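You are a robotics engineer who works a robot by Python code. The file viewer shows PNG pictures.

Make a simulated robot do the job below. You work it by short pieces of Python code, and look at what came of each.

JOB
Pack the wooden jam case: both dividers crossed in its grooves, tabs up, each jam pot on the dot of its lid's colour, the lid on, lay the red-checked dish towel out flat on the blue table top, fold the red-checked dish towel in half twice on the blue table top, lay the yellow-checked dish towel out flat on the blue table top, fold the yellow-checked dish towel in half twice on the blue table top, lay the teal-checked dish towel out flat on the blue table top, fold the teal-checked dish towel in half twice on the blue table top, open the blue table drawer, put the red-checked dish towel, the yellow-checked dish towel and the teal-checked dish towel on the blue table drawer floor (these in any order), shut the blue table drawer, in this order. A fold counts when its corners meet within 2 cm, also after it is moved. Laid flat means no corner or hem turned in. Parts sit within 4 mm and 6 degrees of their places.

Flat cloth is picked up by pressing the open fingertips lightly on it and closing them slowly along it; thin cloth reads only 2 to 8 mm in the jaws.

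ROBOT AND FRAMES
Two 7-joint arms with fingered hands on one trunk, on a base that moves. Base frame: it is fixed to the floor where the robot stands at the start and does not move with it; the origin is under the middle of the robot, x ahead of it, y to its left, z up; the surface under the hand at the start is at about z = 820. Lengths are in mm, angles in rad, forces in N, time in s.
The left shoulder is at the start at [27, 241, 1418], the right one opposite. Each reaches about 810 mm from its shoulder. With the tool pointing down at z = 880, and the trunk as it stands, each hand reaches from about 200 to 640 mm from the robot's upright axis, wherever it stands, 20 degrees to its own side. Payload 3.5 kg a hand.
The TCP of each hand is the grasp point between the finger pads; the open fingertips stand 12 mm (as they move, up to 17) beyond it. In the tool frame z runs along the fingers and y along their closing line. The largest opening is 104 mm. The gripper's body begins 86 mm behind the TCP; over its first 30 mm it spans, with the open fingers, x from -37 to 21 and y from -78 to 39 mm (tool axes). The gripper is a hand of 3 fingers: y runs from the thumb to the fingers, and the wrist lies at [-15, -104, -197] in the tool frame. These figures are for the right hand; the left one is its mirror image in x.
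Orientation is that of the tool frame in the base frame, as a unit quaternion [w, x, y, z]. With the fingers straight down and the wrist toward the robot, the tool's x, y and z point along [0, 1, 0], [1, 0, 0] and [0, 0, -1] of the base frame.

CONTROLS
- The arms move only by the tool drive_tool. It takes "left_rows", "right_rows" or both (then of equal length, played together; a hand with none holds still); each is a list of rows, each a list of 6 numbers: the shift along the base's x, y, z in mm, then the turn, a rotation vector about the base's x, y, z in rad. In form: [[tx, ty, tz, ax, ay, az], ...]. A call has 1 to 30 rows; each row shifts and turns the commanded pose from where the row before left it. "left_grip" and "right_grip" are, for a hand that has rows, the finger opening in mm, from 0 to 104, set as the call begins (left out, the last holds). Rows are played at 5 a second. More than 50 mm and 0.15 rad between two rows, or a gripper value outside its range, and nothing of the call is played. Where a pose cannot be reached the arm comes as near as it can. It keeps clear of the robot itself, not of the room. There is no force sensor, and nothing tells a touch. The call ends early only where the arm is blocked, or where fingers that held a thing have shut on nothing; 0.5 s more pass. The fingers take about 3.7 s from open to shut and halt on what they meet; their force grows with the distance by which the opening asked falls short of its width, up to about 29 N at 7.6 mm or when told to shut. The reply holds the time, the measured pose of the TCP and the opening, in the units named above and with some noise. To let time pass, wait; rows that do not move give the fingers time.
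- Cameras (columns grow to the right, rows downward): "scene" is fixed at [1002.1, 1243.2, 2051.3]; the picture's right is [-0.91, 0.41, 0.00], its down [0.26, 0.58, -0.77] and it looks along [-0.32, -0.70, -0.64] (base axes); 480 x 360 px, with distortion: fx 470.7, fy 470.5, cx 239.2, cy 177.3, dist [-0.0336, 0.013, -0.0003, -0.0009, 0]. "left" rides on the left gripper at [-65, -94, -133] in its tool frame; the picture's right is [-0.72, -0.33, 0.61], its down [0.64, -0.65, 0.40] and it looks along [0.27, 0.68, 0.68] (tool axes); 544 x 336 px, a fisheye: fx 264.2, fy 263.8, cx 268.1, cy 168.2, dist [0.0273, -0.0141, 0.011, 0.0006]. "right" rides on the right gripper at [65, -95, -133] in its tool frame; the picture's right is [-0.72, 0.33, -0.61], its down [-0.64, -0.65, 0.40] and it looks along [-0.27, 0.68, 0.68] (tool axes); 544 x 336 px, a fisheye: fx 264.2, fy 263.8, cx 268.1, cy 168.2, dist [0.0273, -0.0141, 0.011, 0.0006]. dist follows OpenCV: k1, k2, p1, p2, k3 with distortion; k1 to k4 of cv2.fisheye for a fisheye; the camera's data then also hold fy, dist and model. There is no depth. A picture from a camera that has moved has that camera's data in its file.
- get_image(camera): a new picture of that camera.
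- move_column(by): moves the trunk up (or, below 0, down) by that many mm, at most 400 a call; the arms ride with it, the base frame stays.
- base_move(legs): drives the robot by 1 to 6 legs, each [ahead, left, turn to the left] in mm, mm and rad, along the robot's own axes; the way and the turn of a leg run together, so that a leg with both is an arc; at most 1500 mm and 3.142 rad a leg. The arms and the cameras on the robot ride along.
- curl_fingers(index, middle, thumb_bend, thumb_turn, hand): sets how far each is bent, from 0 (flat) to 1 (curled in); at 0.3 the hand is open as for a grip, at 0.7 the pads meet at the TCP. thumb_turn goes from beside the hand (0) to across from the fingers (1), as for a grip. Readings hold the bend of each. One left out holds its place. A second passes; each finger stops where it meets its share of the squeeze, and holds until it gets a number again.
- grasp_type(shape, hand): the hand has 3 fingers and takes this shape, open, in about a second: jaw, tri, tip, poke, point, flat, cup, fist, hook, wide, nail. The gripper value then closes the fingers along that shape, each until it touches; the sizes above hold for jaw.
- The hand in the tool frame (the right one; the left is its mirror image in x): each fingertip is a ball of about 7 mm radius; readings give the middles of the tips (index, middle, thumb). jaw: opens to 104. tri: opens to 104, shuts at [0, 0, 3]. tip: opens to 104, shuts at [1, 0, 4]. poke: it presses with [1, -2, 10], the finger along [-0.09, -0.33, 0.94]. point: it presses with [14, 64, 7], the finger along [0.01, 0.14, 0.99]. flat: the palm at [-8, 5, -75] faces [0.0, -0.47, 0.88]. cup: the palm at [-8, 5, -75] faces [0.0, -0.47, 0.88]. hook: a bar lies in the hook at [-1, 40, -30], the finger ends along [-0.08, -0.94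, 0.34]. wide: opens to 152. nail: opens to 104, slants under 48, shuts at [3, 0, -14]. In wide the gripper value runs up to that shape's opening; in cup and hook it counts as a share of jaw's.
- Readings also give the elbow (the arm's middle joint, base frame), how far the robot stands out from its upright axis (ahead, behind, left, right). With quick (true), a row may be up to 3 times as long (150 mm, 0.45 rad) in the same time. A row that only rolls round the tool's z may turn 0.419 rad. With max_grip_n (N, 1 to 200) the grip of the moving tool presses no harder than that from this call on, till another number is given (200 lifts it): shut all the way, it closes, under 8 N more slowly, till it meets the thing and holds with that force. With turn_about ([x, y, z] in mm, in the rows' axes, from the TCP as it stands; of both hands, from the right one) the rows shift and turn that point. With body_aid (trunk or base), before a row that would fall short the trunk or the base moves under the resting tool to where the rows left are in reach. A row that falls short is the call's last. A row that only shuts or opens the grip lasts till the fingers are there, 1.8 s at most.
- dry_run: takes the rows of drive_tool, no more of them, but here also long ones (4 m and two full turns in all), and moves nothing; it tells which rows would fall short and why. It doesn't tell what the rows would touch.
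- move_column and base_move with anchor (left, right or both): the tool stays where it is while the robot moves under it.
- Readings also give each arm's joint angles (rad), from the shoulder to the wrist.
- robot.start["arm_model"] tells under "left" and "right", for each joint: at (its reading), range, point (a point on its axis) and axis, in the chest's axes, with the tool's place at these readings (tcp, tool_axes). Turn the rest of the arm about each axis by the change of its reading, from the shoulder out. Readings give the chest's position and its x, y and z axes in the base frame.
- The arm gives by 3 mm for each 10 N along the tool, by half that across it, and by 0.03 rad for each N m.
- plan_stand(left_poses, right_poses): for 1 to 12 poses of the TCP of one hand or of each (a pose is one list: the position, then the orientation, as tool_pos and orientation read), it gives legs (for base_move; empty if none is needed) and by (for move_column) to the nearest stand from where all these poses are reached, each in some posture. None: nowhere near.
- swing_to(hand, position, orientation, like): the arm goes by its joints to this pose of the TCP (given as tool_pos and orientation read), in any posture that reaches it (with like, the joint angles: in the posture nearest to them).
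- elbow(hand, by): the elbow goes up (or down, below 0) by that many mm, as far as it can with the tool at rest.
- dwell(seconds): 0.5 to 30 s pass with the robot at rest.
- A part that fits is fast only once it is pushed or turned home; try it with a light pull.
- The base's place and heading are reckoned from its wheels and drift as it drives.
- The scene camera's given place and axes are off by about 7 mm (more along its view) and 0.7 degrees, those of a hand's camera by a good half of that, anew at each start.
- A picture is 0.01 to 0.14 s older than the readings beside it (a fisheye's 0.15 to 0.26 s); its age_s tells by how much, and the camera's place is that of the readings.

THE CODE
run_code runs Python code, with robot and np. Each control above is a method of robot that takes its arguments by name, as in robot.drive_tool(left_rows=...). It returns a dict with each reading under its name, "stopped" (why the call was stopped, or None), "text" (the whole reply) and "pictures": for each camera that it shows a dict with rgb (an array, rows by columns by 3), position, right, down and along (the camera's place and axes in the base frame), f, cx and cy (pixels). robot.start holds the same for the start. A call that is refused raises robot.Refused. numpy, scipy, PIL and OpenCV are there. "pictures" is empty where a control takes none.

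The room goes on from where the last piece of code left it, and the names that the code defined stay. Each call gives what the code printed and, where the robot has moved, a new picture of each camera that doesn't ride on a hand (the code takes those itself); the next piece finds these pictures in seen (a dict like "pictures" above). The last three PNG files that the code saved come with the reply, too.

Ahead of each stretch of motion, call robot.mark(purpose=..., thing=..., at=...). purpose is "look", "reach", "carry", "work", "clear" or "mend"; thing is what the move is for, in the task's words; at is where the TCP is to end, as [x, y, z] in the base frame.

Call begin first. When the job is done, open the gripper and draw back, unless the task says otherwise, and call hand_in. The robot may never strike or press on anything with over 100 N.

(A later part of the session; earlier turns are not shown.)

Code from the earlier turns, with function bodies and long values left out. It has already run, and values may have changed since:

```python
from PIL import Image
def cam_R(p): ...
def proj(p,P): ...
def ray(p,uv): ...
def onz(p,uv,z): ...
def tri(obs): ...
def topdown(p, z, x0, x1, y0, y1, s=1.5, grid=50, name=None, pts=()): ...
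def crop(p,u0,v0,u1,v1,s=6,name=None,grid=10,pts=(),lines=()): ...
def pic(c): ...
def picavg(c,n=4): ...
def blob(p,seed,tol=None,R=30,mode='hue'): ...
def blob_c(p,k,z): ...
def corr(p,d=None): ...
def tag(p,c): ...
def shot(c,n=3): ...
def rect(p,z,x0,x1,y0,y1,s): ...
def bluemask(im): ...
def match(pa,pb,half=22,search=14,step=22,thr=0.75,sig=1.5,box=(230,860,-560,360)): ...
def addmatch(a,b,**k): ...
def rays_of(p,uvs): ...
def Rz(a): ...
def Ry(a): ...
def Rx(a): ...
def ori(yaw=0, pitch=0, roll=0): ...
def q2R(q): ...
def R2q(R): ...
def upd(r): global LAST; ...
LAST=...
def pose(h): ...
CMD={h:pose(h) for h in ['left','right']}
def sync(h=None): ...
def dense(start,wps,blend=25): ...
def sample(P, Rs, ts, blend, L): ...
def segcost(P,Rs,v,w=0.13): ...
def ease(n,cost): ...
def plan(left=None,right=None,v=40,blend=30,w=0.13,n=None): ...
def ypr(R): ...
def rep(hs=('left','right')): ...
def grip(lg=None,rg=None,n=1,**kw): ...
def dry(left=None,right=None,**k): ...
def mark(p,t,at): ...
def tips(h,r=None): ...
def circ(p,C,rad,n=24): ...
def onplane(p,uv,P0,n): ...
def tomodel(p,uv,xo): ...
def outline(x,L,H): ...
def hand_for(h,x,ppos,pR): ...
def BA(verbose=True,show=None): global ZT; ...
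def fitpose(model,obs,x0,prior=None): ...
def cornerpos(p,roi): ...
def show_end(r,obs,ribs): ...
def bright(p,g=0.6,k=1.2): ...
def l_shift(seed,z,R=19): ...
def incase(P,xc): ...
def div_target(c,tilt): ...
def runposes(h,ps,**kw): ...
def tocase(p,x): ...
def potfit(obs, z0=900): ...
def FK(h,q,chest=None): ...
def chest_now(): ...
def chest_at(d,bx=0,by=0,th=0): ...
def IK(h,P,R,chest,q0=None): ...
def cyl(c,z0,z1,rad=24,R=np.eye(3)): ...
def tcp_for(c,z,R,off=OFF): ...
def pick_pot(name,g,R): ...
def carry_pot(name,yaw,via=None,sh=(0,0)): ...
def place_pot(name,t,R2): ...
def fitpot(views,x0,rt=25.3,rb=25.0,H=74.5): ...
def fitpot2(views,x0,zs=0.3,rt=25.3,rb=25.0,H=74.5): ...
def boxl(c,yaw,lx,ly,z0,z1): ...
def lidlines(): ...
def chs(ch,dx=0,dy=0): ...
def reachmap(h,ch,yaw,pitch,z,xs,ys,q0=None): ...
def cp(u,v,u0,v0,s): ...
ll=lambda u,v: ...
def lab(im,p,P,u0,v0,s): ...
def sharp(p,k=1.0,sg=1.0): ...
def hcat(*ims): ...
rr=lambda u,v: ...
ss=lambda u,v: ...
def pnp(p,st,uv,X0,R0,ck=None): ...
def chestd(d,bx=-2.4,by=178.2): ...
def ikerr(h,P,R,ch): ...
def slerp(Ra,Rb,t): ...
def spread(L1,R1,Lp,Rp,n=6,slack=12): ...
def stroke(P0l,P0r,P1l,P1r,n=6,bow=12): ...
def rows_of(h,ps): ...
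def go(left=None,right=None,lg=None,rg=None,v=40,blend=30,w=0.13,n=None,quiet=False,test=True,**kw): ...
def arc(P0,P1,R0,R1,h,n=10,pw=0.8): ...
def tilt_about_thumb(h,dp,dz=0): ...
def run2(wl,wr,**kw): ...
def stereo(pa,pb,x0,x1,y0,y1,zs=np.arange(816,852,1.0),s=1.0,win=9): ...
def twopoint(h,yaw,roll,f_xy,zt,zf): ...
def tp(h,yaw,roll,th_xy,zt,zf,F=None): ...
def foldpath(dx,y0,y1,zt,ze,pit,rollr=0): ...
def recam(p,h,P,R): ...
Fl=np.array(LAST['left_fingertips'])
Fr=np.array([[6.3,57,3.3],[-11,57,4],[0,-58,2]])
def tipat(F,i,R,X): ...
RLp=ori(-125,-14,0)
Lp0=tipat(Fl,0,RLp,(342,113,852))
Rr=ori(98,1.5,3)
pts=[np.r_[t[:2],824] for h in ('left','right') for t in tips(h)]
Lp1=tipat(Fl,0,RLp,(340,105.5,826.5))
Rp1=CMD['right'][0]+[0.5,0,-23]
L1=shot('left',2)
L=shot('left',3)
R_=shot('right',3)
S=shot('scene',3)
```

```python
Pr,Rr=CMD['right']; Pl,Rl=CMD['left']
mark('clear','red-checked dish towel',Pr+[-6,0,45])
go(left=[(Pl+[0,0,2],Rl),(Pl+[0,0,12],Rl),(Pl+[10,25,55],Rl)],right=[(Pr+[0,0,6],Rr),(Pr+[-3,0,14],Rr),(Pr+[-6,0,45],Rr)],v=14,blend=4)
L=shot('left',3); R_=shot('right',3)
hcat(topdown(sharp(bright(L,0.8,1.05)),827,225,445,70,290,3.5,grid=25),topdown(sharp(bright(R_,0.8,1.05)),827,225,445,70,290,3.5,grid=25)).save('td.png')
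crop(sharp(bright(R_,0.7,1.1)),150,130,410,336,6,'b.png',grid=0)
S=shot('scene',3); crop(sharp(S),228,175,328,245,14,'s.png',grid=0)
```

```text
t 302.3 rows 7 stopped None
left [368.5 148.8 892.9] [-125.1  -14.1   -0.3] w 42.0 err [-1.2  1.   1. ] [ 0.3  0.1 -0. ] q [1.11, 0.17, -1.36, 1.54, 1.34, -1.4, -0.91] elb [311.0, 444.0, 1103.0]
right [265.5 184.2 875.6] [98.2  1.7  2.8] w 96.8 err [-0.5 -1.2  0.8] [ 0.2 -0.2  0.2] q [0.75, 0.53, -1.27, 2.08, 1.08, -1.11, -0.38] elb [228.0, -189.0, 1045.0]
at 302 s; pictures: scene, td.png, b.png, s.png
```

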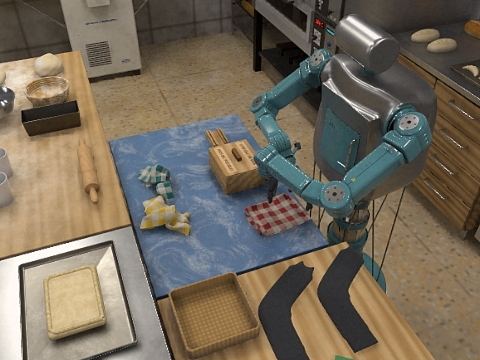

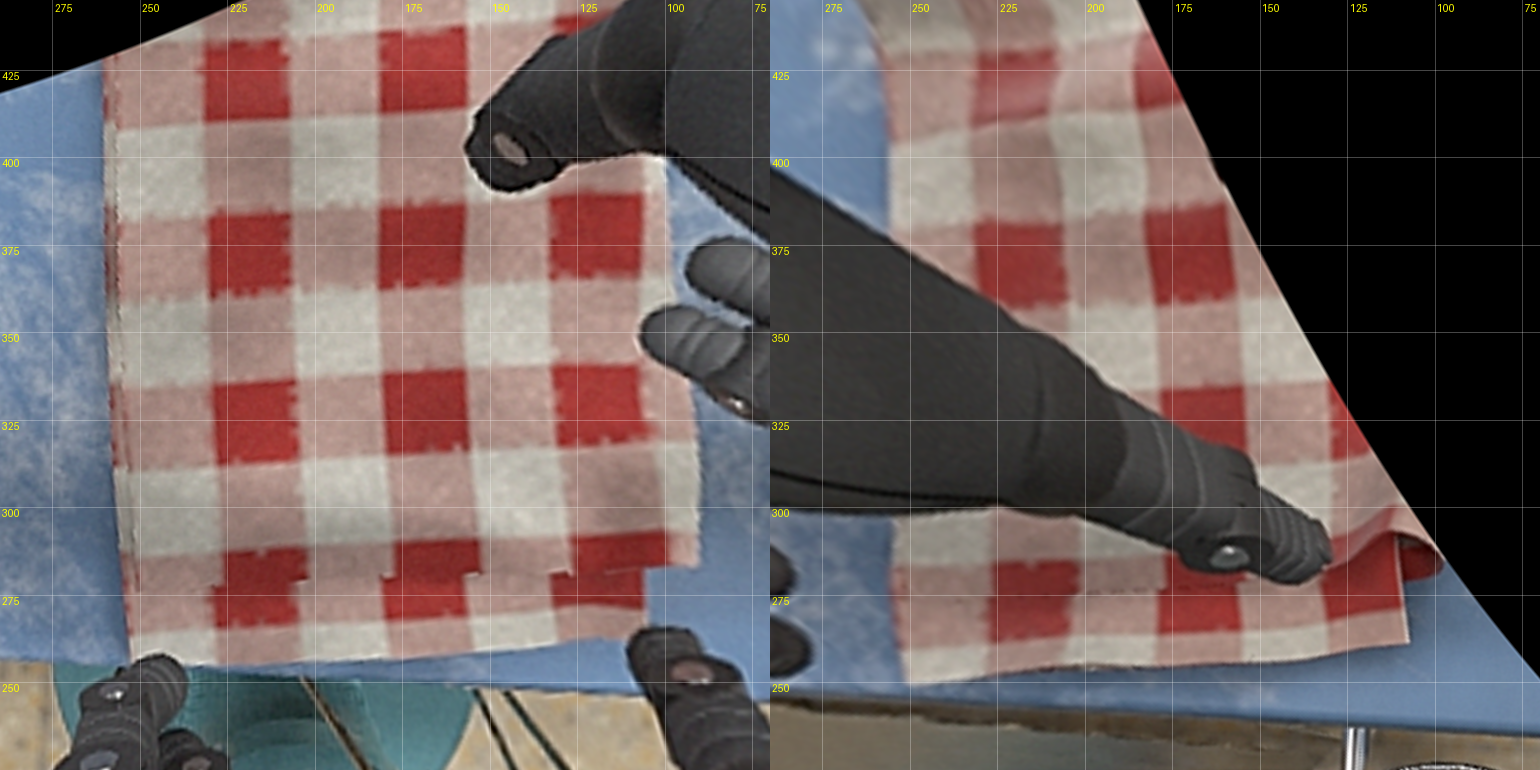

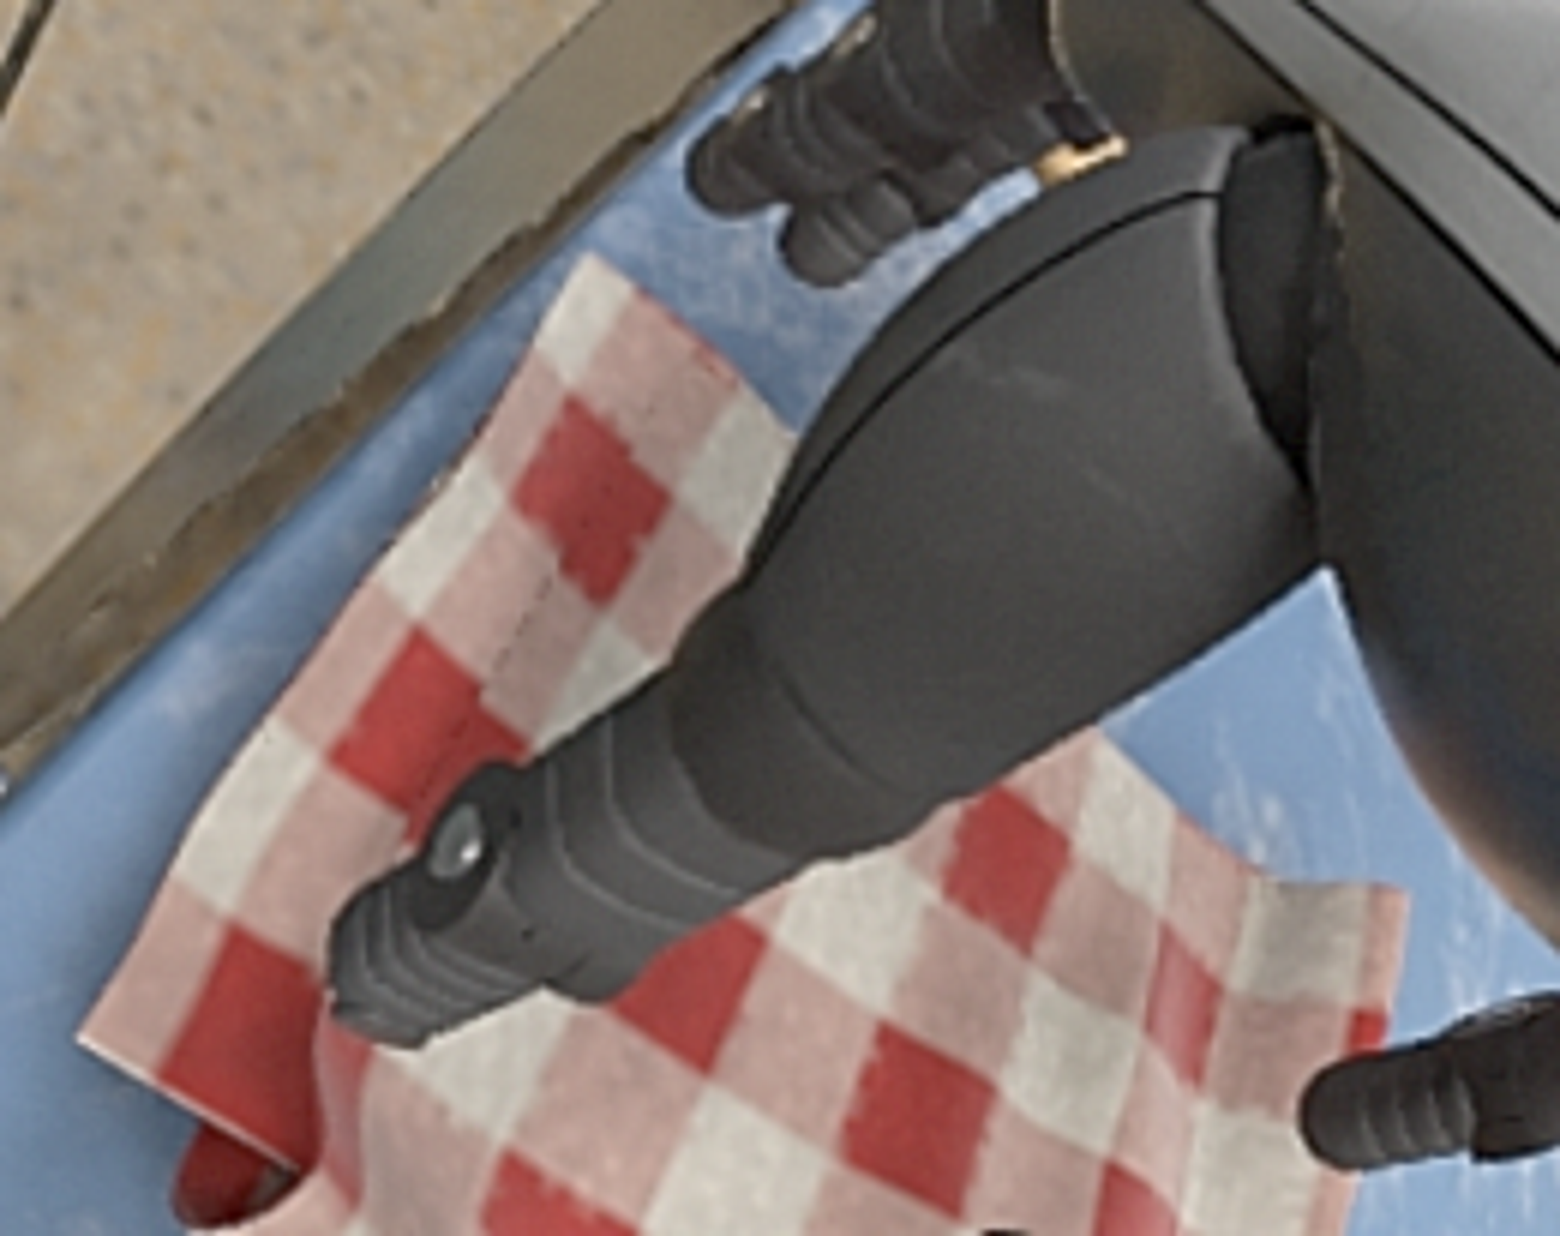

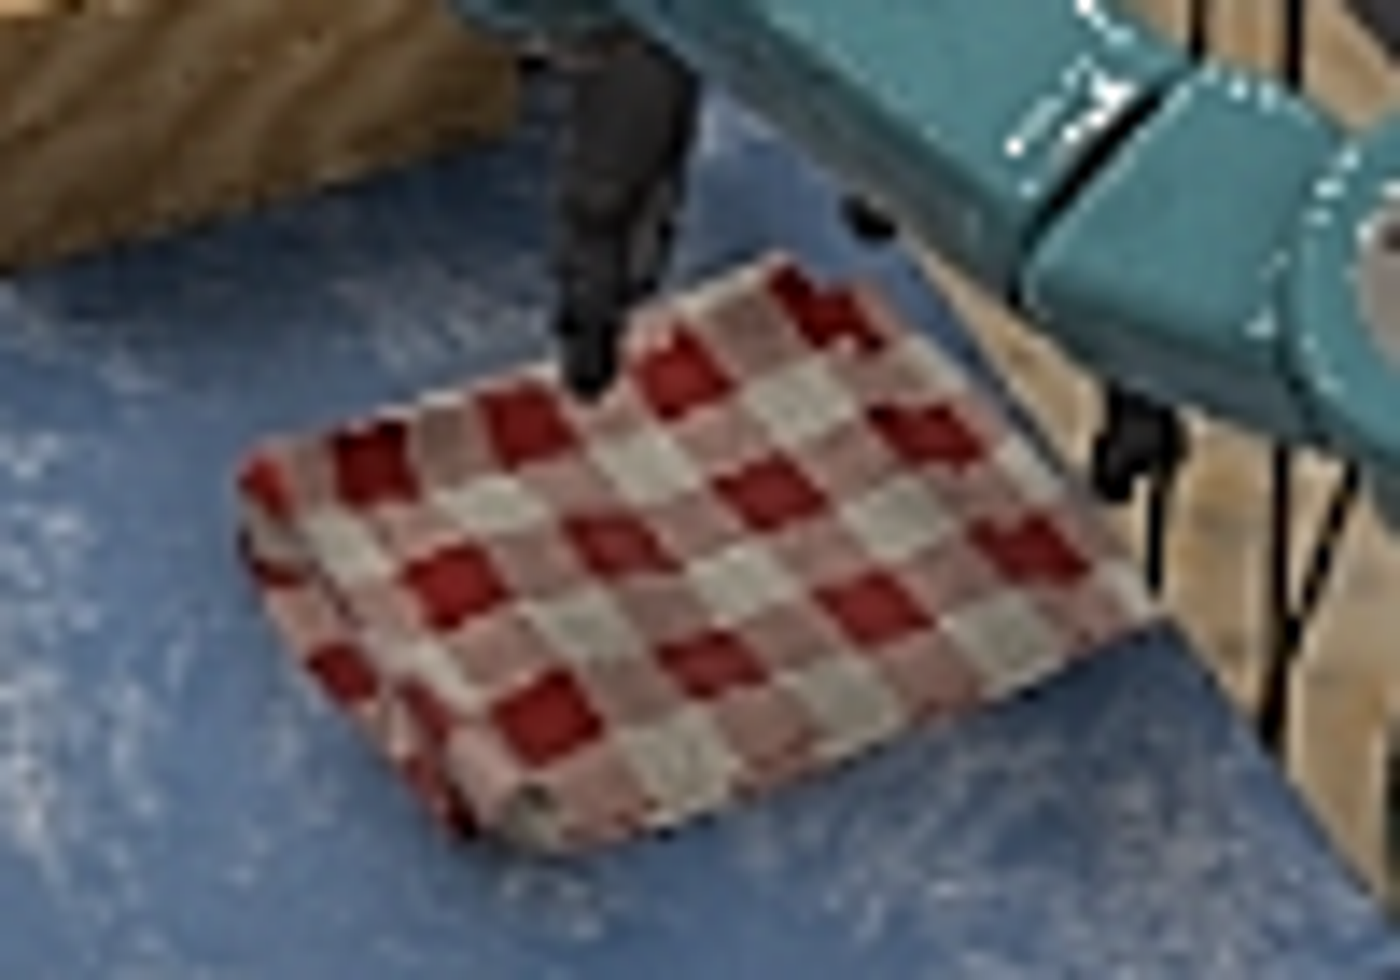

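```python
for n in ('RL0','RR0','RL1','RR1'): print(n,ypr(globals()[n]))
ch=chest_now(); print(ch[0])
RLc=ori(-48,2,0)
print('corner',ikerr('left',(293,236,836),RLc,ch))
for P in ((500,260,1240),(480,280,1250),(520,240,1260)): print(P,ikerr('left',P,ori(-20,0,-60),ch))
for x in (380,420,460):
  for yw,pt,rl in ((20,0,60),(20,20,50),(30,30,40),(0,40,30),(45,20,30)):
    print(x,(yw,pt,rl),ikerr('left',(x,355,1235),ori(-yw,pt,-rl),ch),ikerr('right',(x,85,1235),ori(yw,pt,rl),ch))
dry(left=[(np.array([293,236,870.]),RLc),(np.array([293,236,836.]),RLc)],right=[(np.array([300,120,960.]),ori(70,0,25)),(np.array([440,60,1020.]),ori(20,0,60))])
```

```text
RL0 [ -5.  12. -48.]
RR0 [ 8. 10. 33.]
RL1 [-28.  10. -35.]
RR1 [40. -0. 25.]
[  31.3  179.8 1257.5]
corner 0
(500, 260, 1240) 0
(480, 280, 1250) 0
(520, 240, 1260) 0
380 (20, 0, 60) 0 0
380 (20, 20, 50) 0 0
380 (30, 30, 40) 0 0
380 (0, 40, 30) 60 70
380 (45, 20, 30) 0 0
420 (20, 0, 60) 0 0
420 (20, 20, 50) 0 0
420 (30, 30, 40) 0 0
420 (0, 40, 30) 35 43
420 (45, 20, 30) 0 0
460 (20, 0, 60) 0 0
460 (20, 20, 50) 0 0
460 (30, 30, 40) 0 0
460 (0, 40, 30) 7 12
460 (45, 20, 30) 0 0
21 every row is in reach
left fingertips at the last pose, as now bent (base frame): [[306.0, 213.0, 833.0], [318.0, 224.0, 833.0], [273.0, 258.0, 832.0]]
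right fingertips at the last pose, as now bent (base frame): [[489.0, 84.0, 1024.0], [494.0, 77.0, 1009.0], [384.0, 41.0, 1019.0]]
at 302 s; pictures: scene
```

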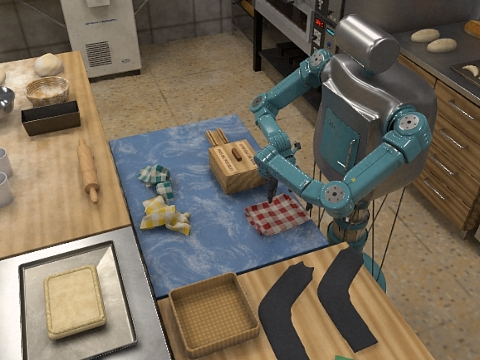

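```python
RLc=ori(-46,1.5,0)
Fc=np.array([[-6,20,4],[11,20,4.4],[0,-20.5,3]])
Pc=tipat(Fc,2,RLc,(280.5,250,858))
mark('mend','red-checked dish towel',Pc)
go(left=[(np.array([345,200,895.]),ori(-95,-6,0)),(Pc,RLc)],right=[(np.array([300,110,965.]),ori(70,0,25)),(np.array([430,60,1020.]),ori(20,0,60))],lg=25,rg=60,v=40,w=0.14)
print(tips('left').round(1))
L=shot('left',3)
pts=[np.r_[t[:2],826] for t in tips('left')]
topdown(sharp(bright(L,0.8,1.05)),826,225,365,160,300,6,grid=25,pts=pts,name='td.png')
Image.fromarray(sharp(bright(L,0.7,1.1))['rgb']).resize((1632,1008),Image.BICUBIC).save('a.png')
```

```text
t 305.6 rows 14 stopped None
left [293.4 235.8 862.4] [-46.1   1.4   0.1] w 25.4 err [-1.3  0.5  0.9] [ 0.1  0.  -0.1] q [0.42, 0.67, -1.14, 2.33, 0.26, -1.2, 0.53] elb [141.0, 589.0, 1021.0]
right [ 429.3   58.6 1020.4] [20.   0.1 59.8] w 60.5 err [-0.7 -1.4  0.4] [-0.1 -0.2 -0. ] q [0.56, 0.96, -0.67, 1.92, 1.82, -0.71, 0.35] elb [157.0, -298.0, 1099.0]
[[301.8 217.5 858.9]
 [314.5 229.6 858.9]
 [279.4 250.4 858.7]]
at 306 s; pictures: scene, td.png, a.png
```

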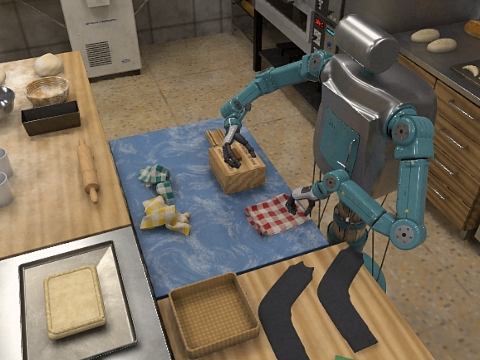

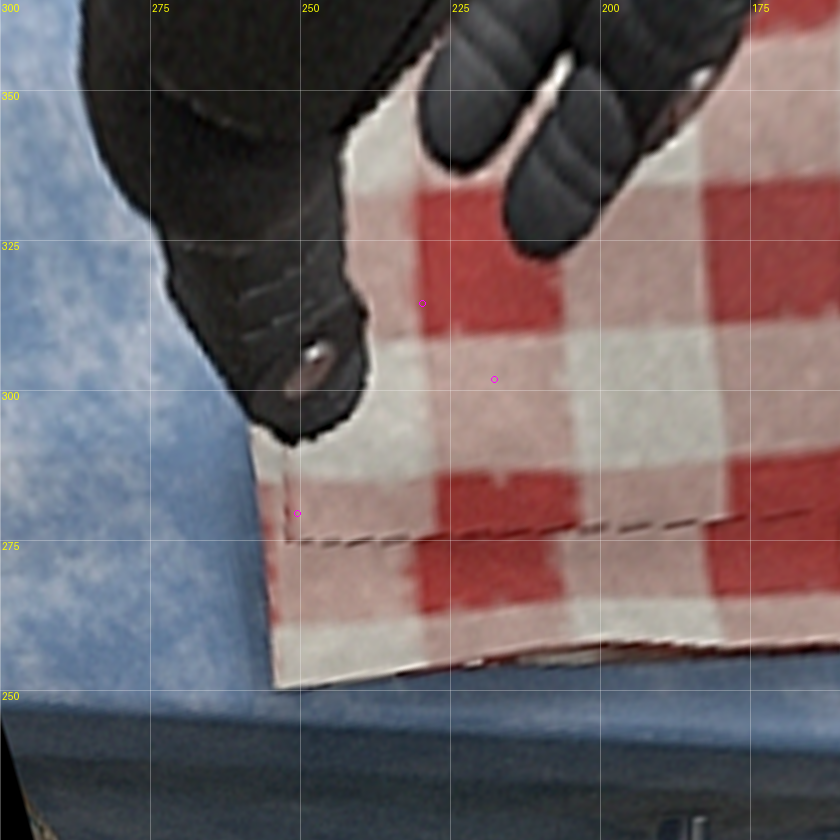

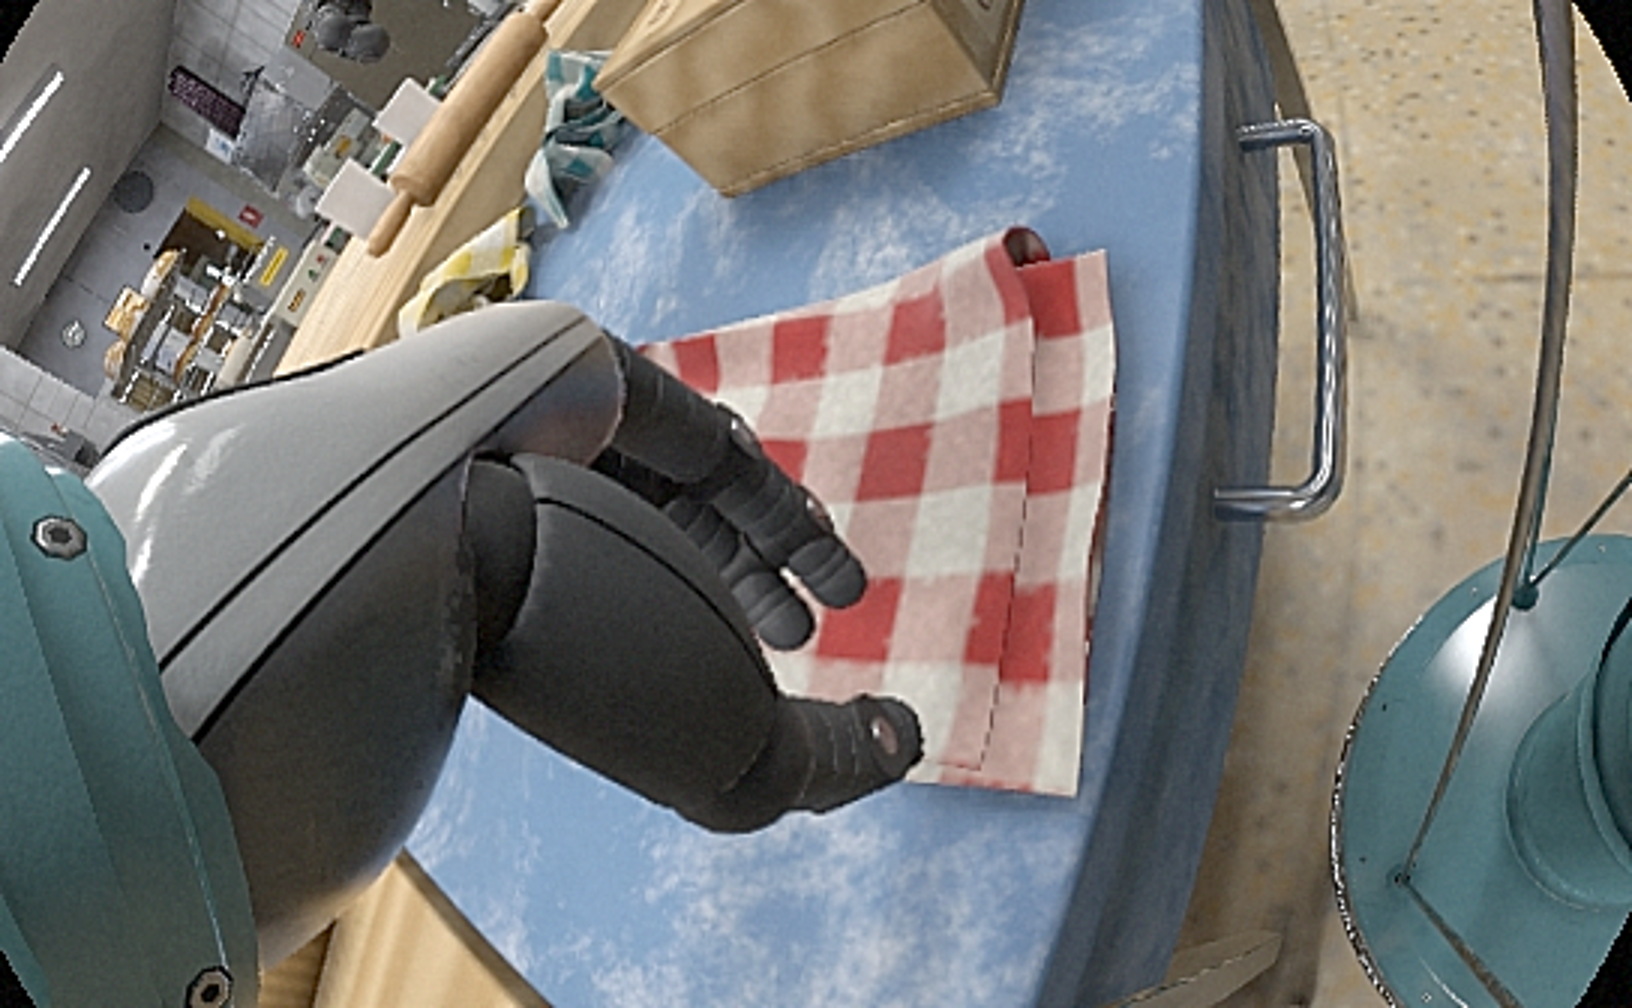

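```python
P,R=CMD['left']
P1=P+[-0.3,-1.8,-27]
mark('reach','red-checked dish towel',P1)
go(left=[(P1,R)],v=10)
print(tips('left').round(1))
grip(lg=0,n=1,max_grip_n=20)
print(tips('left').round(1))
L=shot('left',3)
crop(sharp(bright(L,0.7,1.1)),220,140,420,300,7,'a.png',grid=0)
```

```text
t 306.9 rows 5 stopped None
left [293.  233.6 835.2] [-46.1   1.4   0.1] w 25.6 err [-1.4  0.1  0.7] [ 0.1  0.  -0.1] q [0.4, 0.67, -1.18, 2.24, 0.21, -1.11, 0.54] elb [136.0, 587.0, 1018.0]
[[301.4 215.3 831.7]
 [314.1 227.4 831.7]
 [279.  248.2 831.5]]
t 309.2 stopped None [('left', 0.0, [292.8, 233.7, 835.2])]
[[291.7 228.1 831.4]
 [300.2 243.7 832.4]
 [293.  236.1 833. ]]
at 309 s; pictures: scene, a.png
```

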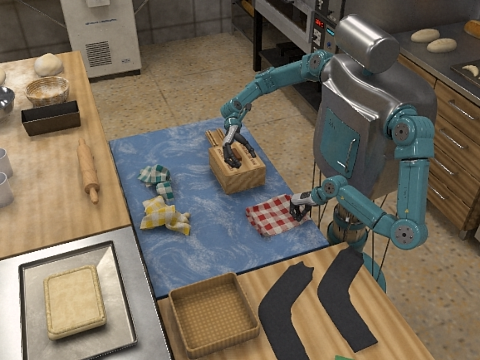

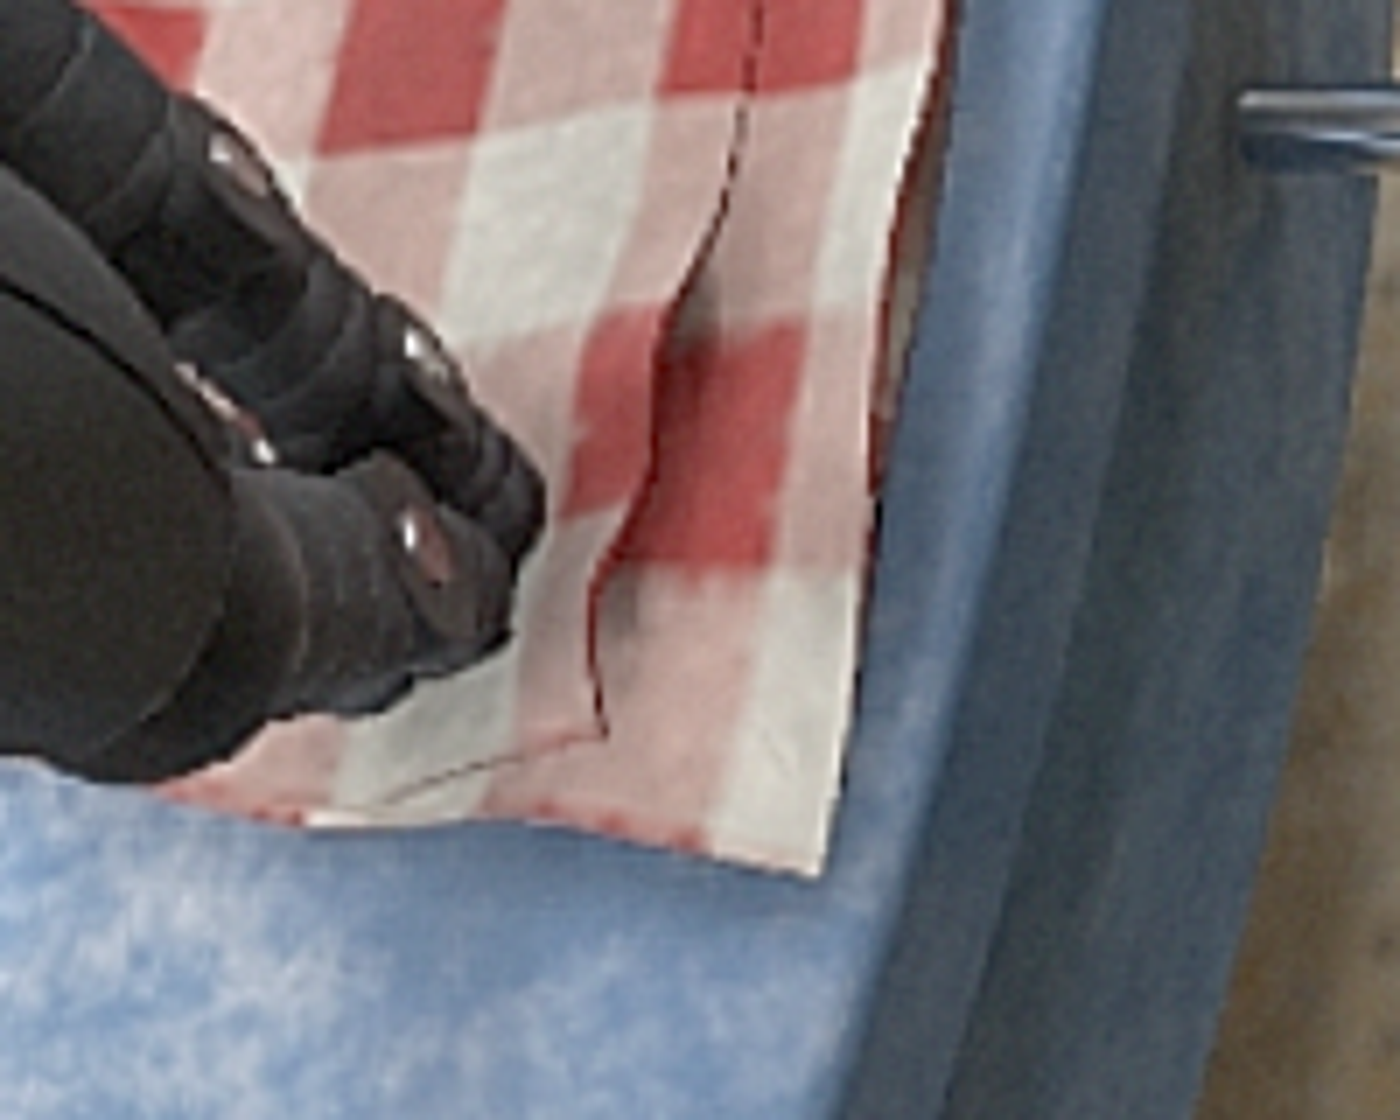

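```python
P,R=CMD['left']
mark('mend','red-checked dish towel',P+[0,0,12])
go(left=[(P+[0,0,12],R)],v=10)
L=shot('left',3)
crop(sharp(bright(L,0.7,1.1)),220,140,420,300,7,'a.png',grid=0)
topdown(sharp(bright(L,0.8,1.05)),825,225,365,160,300,6,grid=25,name='td.png')
```

```text
t 310.3 rows 3 stopped None
left [292.9 234.  847.1] [-46.1   1.4   0.1] w 0.0 err [-1.5  0.5  0.6] [ 0.1  0.  -0.1] q [0.41, 0.67, -1.17, 2.28, 0.22, -1.15, 0.54] elb [139.0, 588.0, 1020.0]
at 311 s; pictures: scene, a.png, td.png
```

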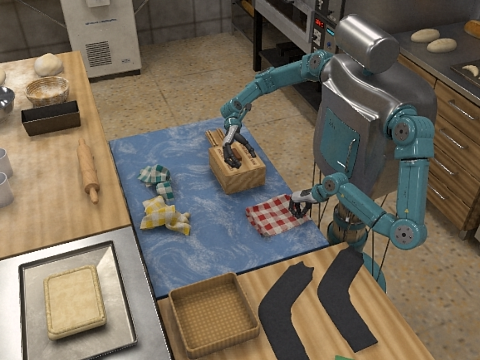

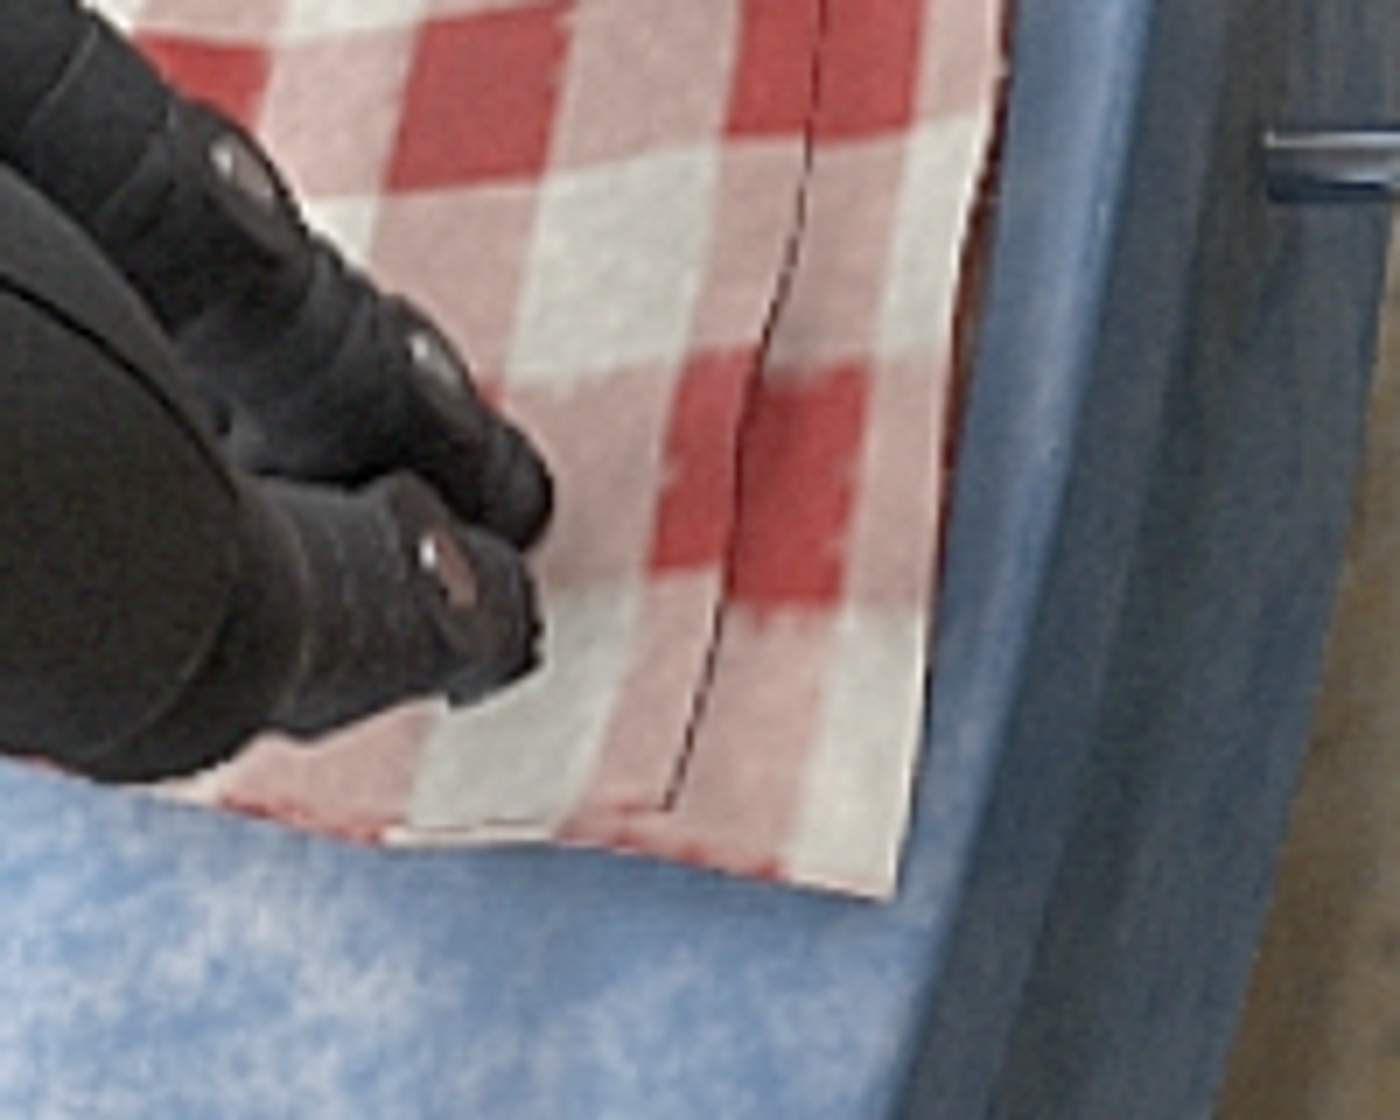

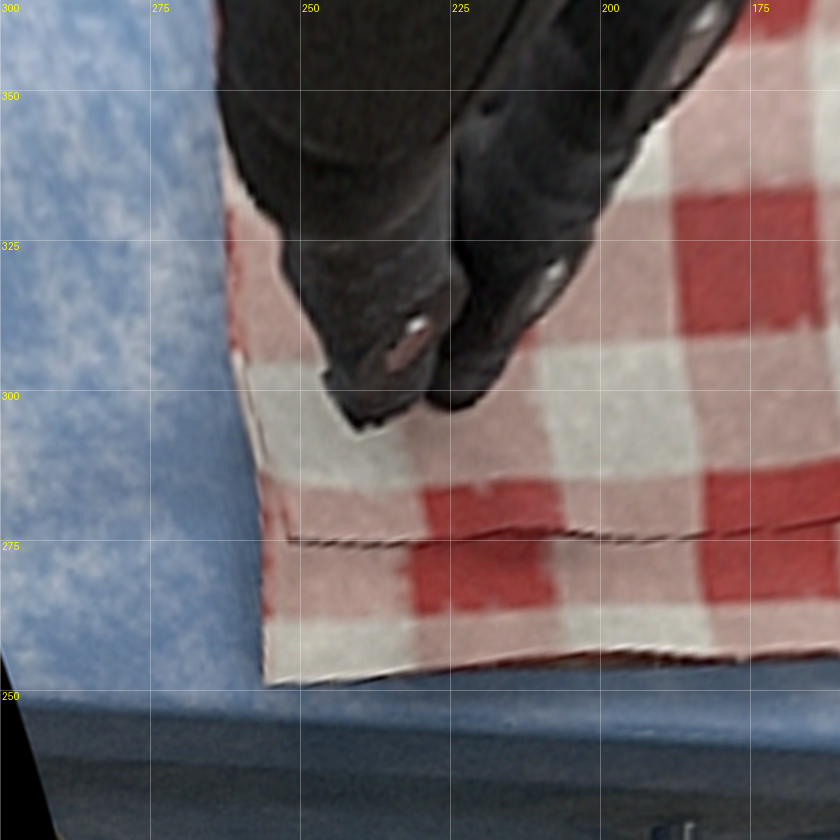

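```python
P,R=CMD['left']
go(left=[(P+[2.8,-2.8,0],R)],lg=33,n=6)
P1,R1=tp('left',-46,0,(280.8,247.5),827.0,827.0)
mark('reach','red-checked dish towel',P1)
go(left=[(P1,R1)],v=10)
print(tips('left').round(1))
grip(lg=0,n=1,max_grip_n=20)
print(tips('left').round(1),LAST['left_fingertips'])
L=shot('left',3)
crop(sharp(bright(L,0.7,1.1)),220,140,420,300,7,'a.png',grid=0)
```

```text
t 315.1 rows 6 stopped None
left [296.1 231.6 847. ] [-46.1   1.4   0.1] w 34.0 err [-1.1  0.9  0.5] [ 0.1  0.  -0.1] q [0.42, 0.66, -1.17, 2.27, 0.23, -1.15, 0.54] elb [142.0, 585.0, 1019.0]
t 316.2 rows 3 stopped None
left [296.9 229.7 834.7] [-46.2   1.8   0.1] w 34.2 err [-1.1  0.2  3.9] [ 0.1 -0.1 -0.2] q [0.4, 0.65, -1.17, 2.23, 0.2, -1.11, 0.53] elb [137.0, 583.0, 1016.0]
[[307.5 209.2 831.6]
 [321.1 220.5 831. ]
 [279.7 247.7 830.9]]
t 318.4 stopped None [('left', 0.0, [296.6, 229.5, 834.9])]
[[292.7 224.5 830.1]
 [303.2 239.1 832.2]
 [288.9 237.2 831.3]] [[-6.3, 0.8, 4.8], [11.4, -2.5, 2.7], [-0.2, -11.0, 3.2]]
at 319 s; pictures: scene, a.png
```

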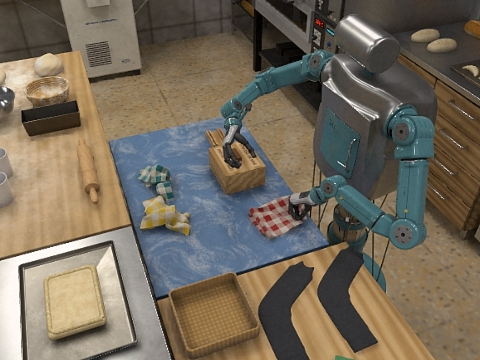

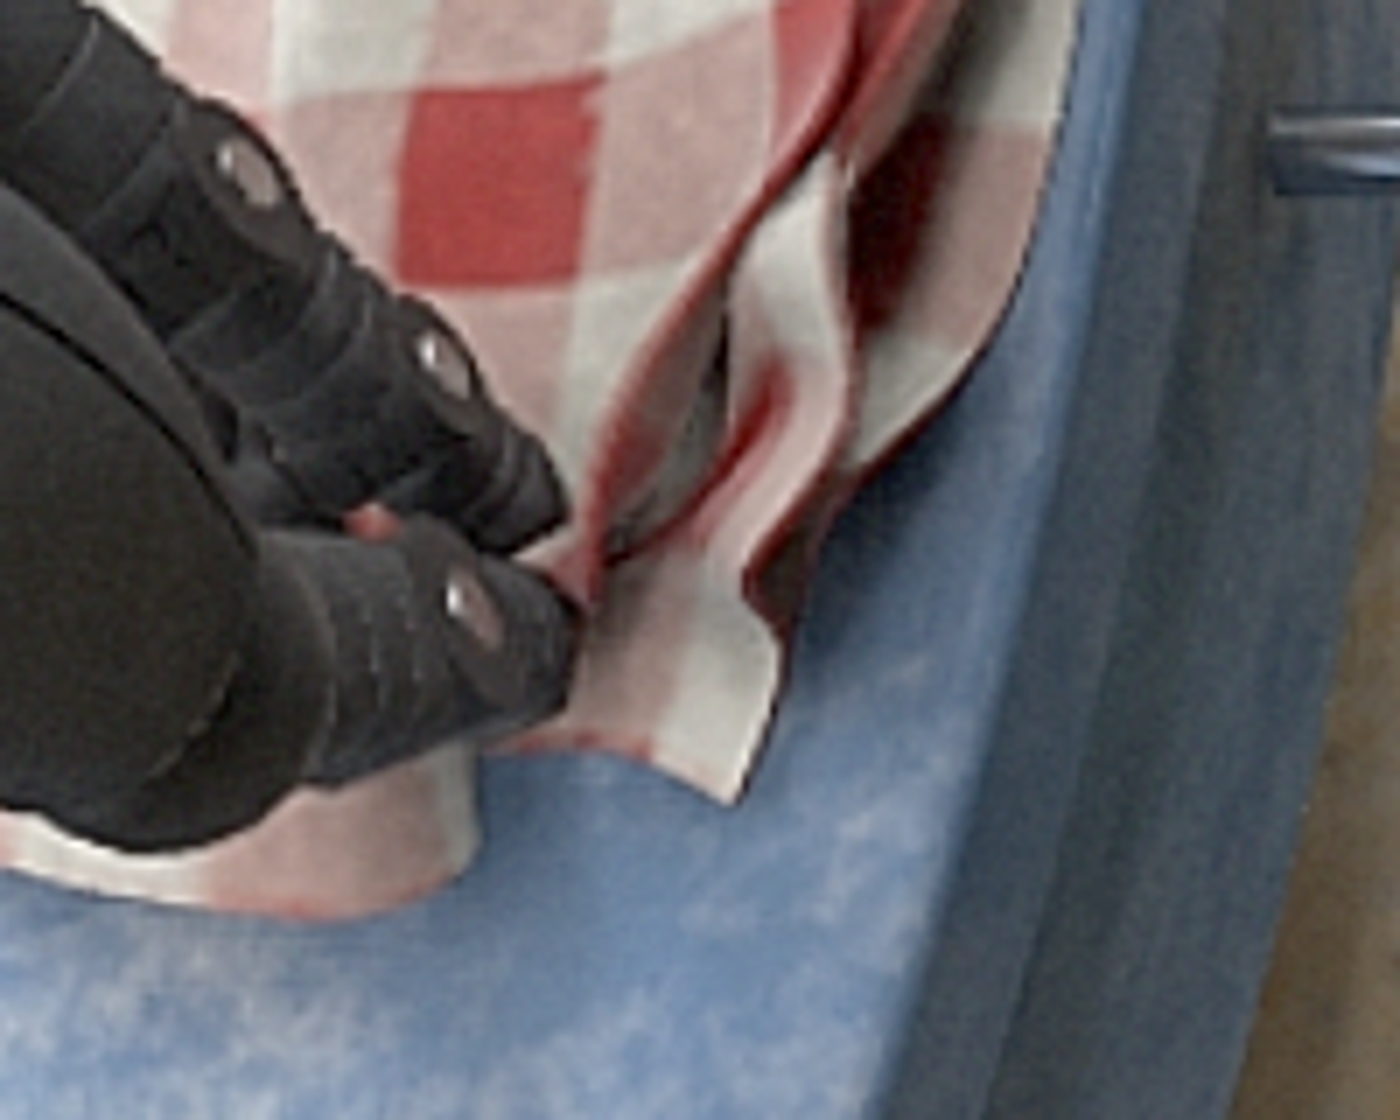

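```python
P,R=CMD['left']
mark('mend','red-checked dish towel',P+[25,5,90])
go(left=[(P+[3,0,25],R),(P+[25,5,90],ori(-42,2,-8))],v=18,blend=10)
L=shot('left',2); R_=shot('right',2); S=shot('scene',2)
crop(sharp(bright(L,0.7,1.1)),200,60,480,336,5,'a.png',grid=0)
Image.fromarray(sharp(bright(R_,0.7,1.1))['rgb']).resize((1632,1008),Image.BICUBIC).save('b.png')
crop(sharp(S),228,165,338,250,12,'s.png',grid=0)
```

```text
t 320.6 rows 7 stopped None
left [322.1 235.4 921.9] [-42.1   2.1  -8.1] w 0.0 err [-0.9  0.9  1.1] [-0.1 -0.  -0.1] q [0.54, 0.69, -1.0, 2.37, 0.55, -1.25, 0.59] elb [172.0, 594.0, 1039.0]
at 321 s; pictures: scene, a.png, b.png, s.png
```

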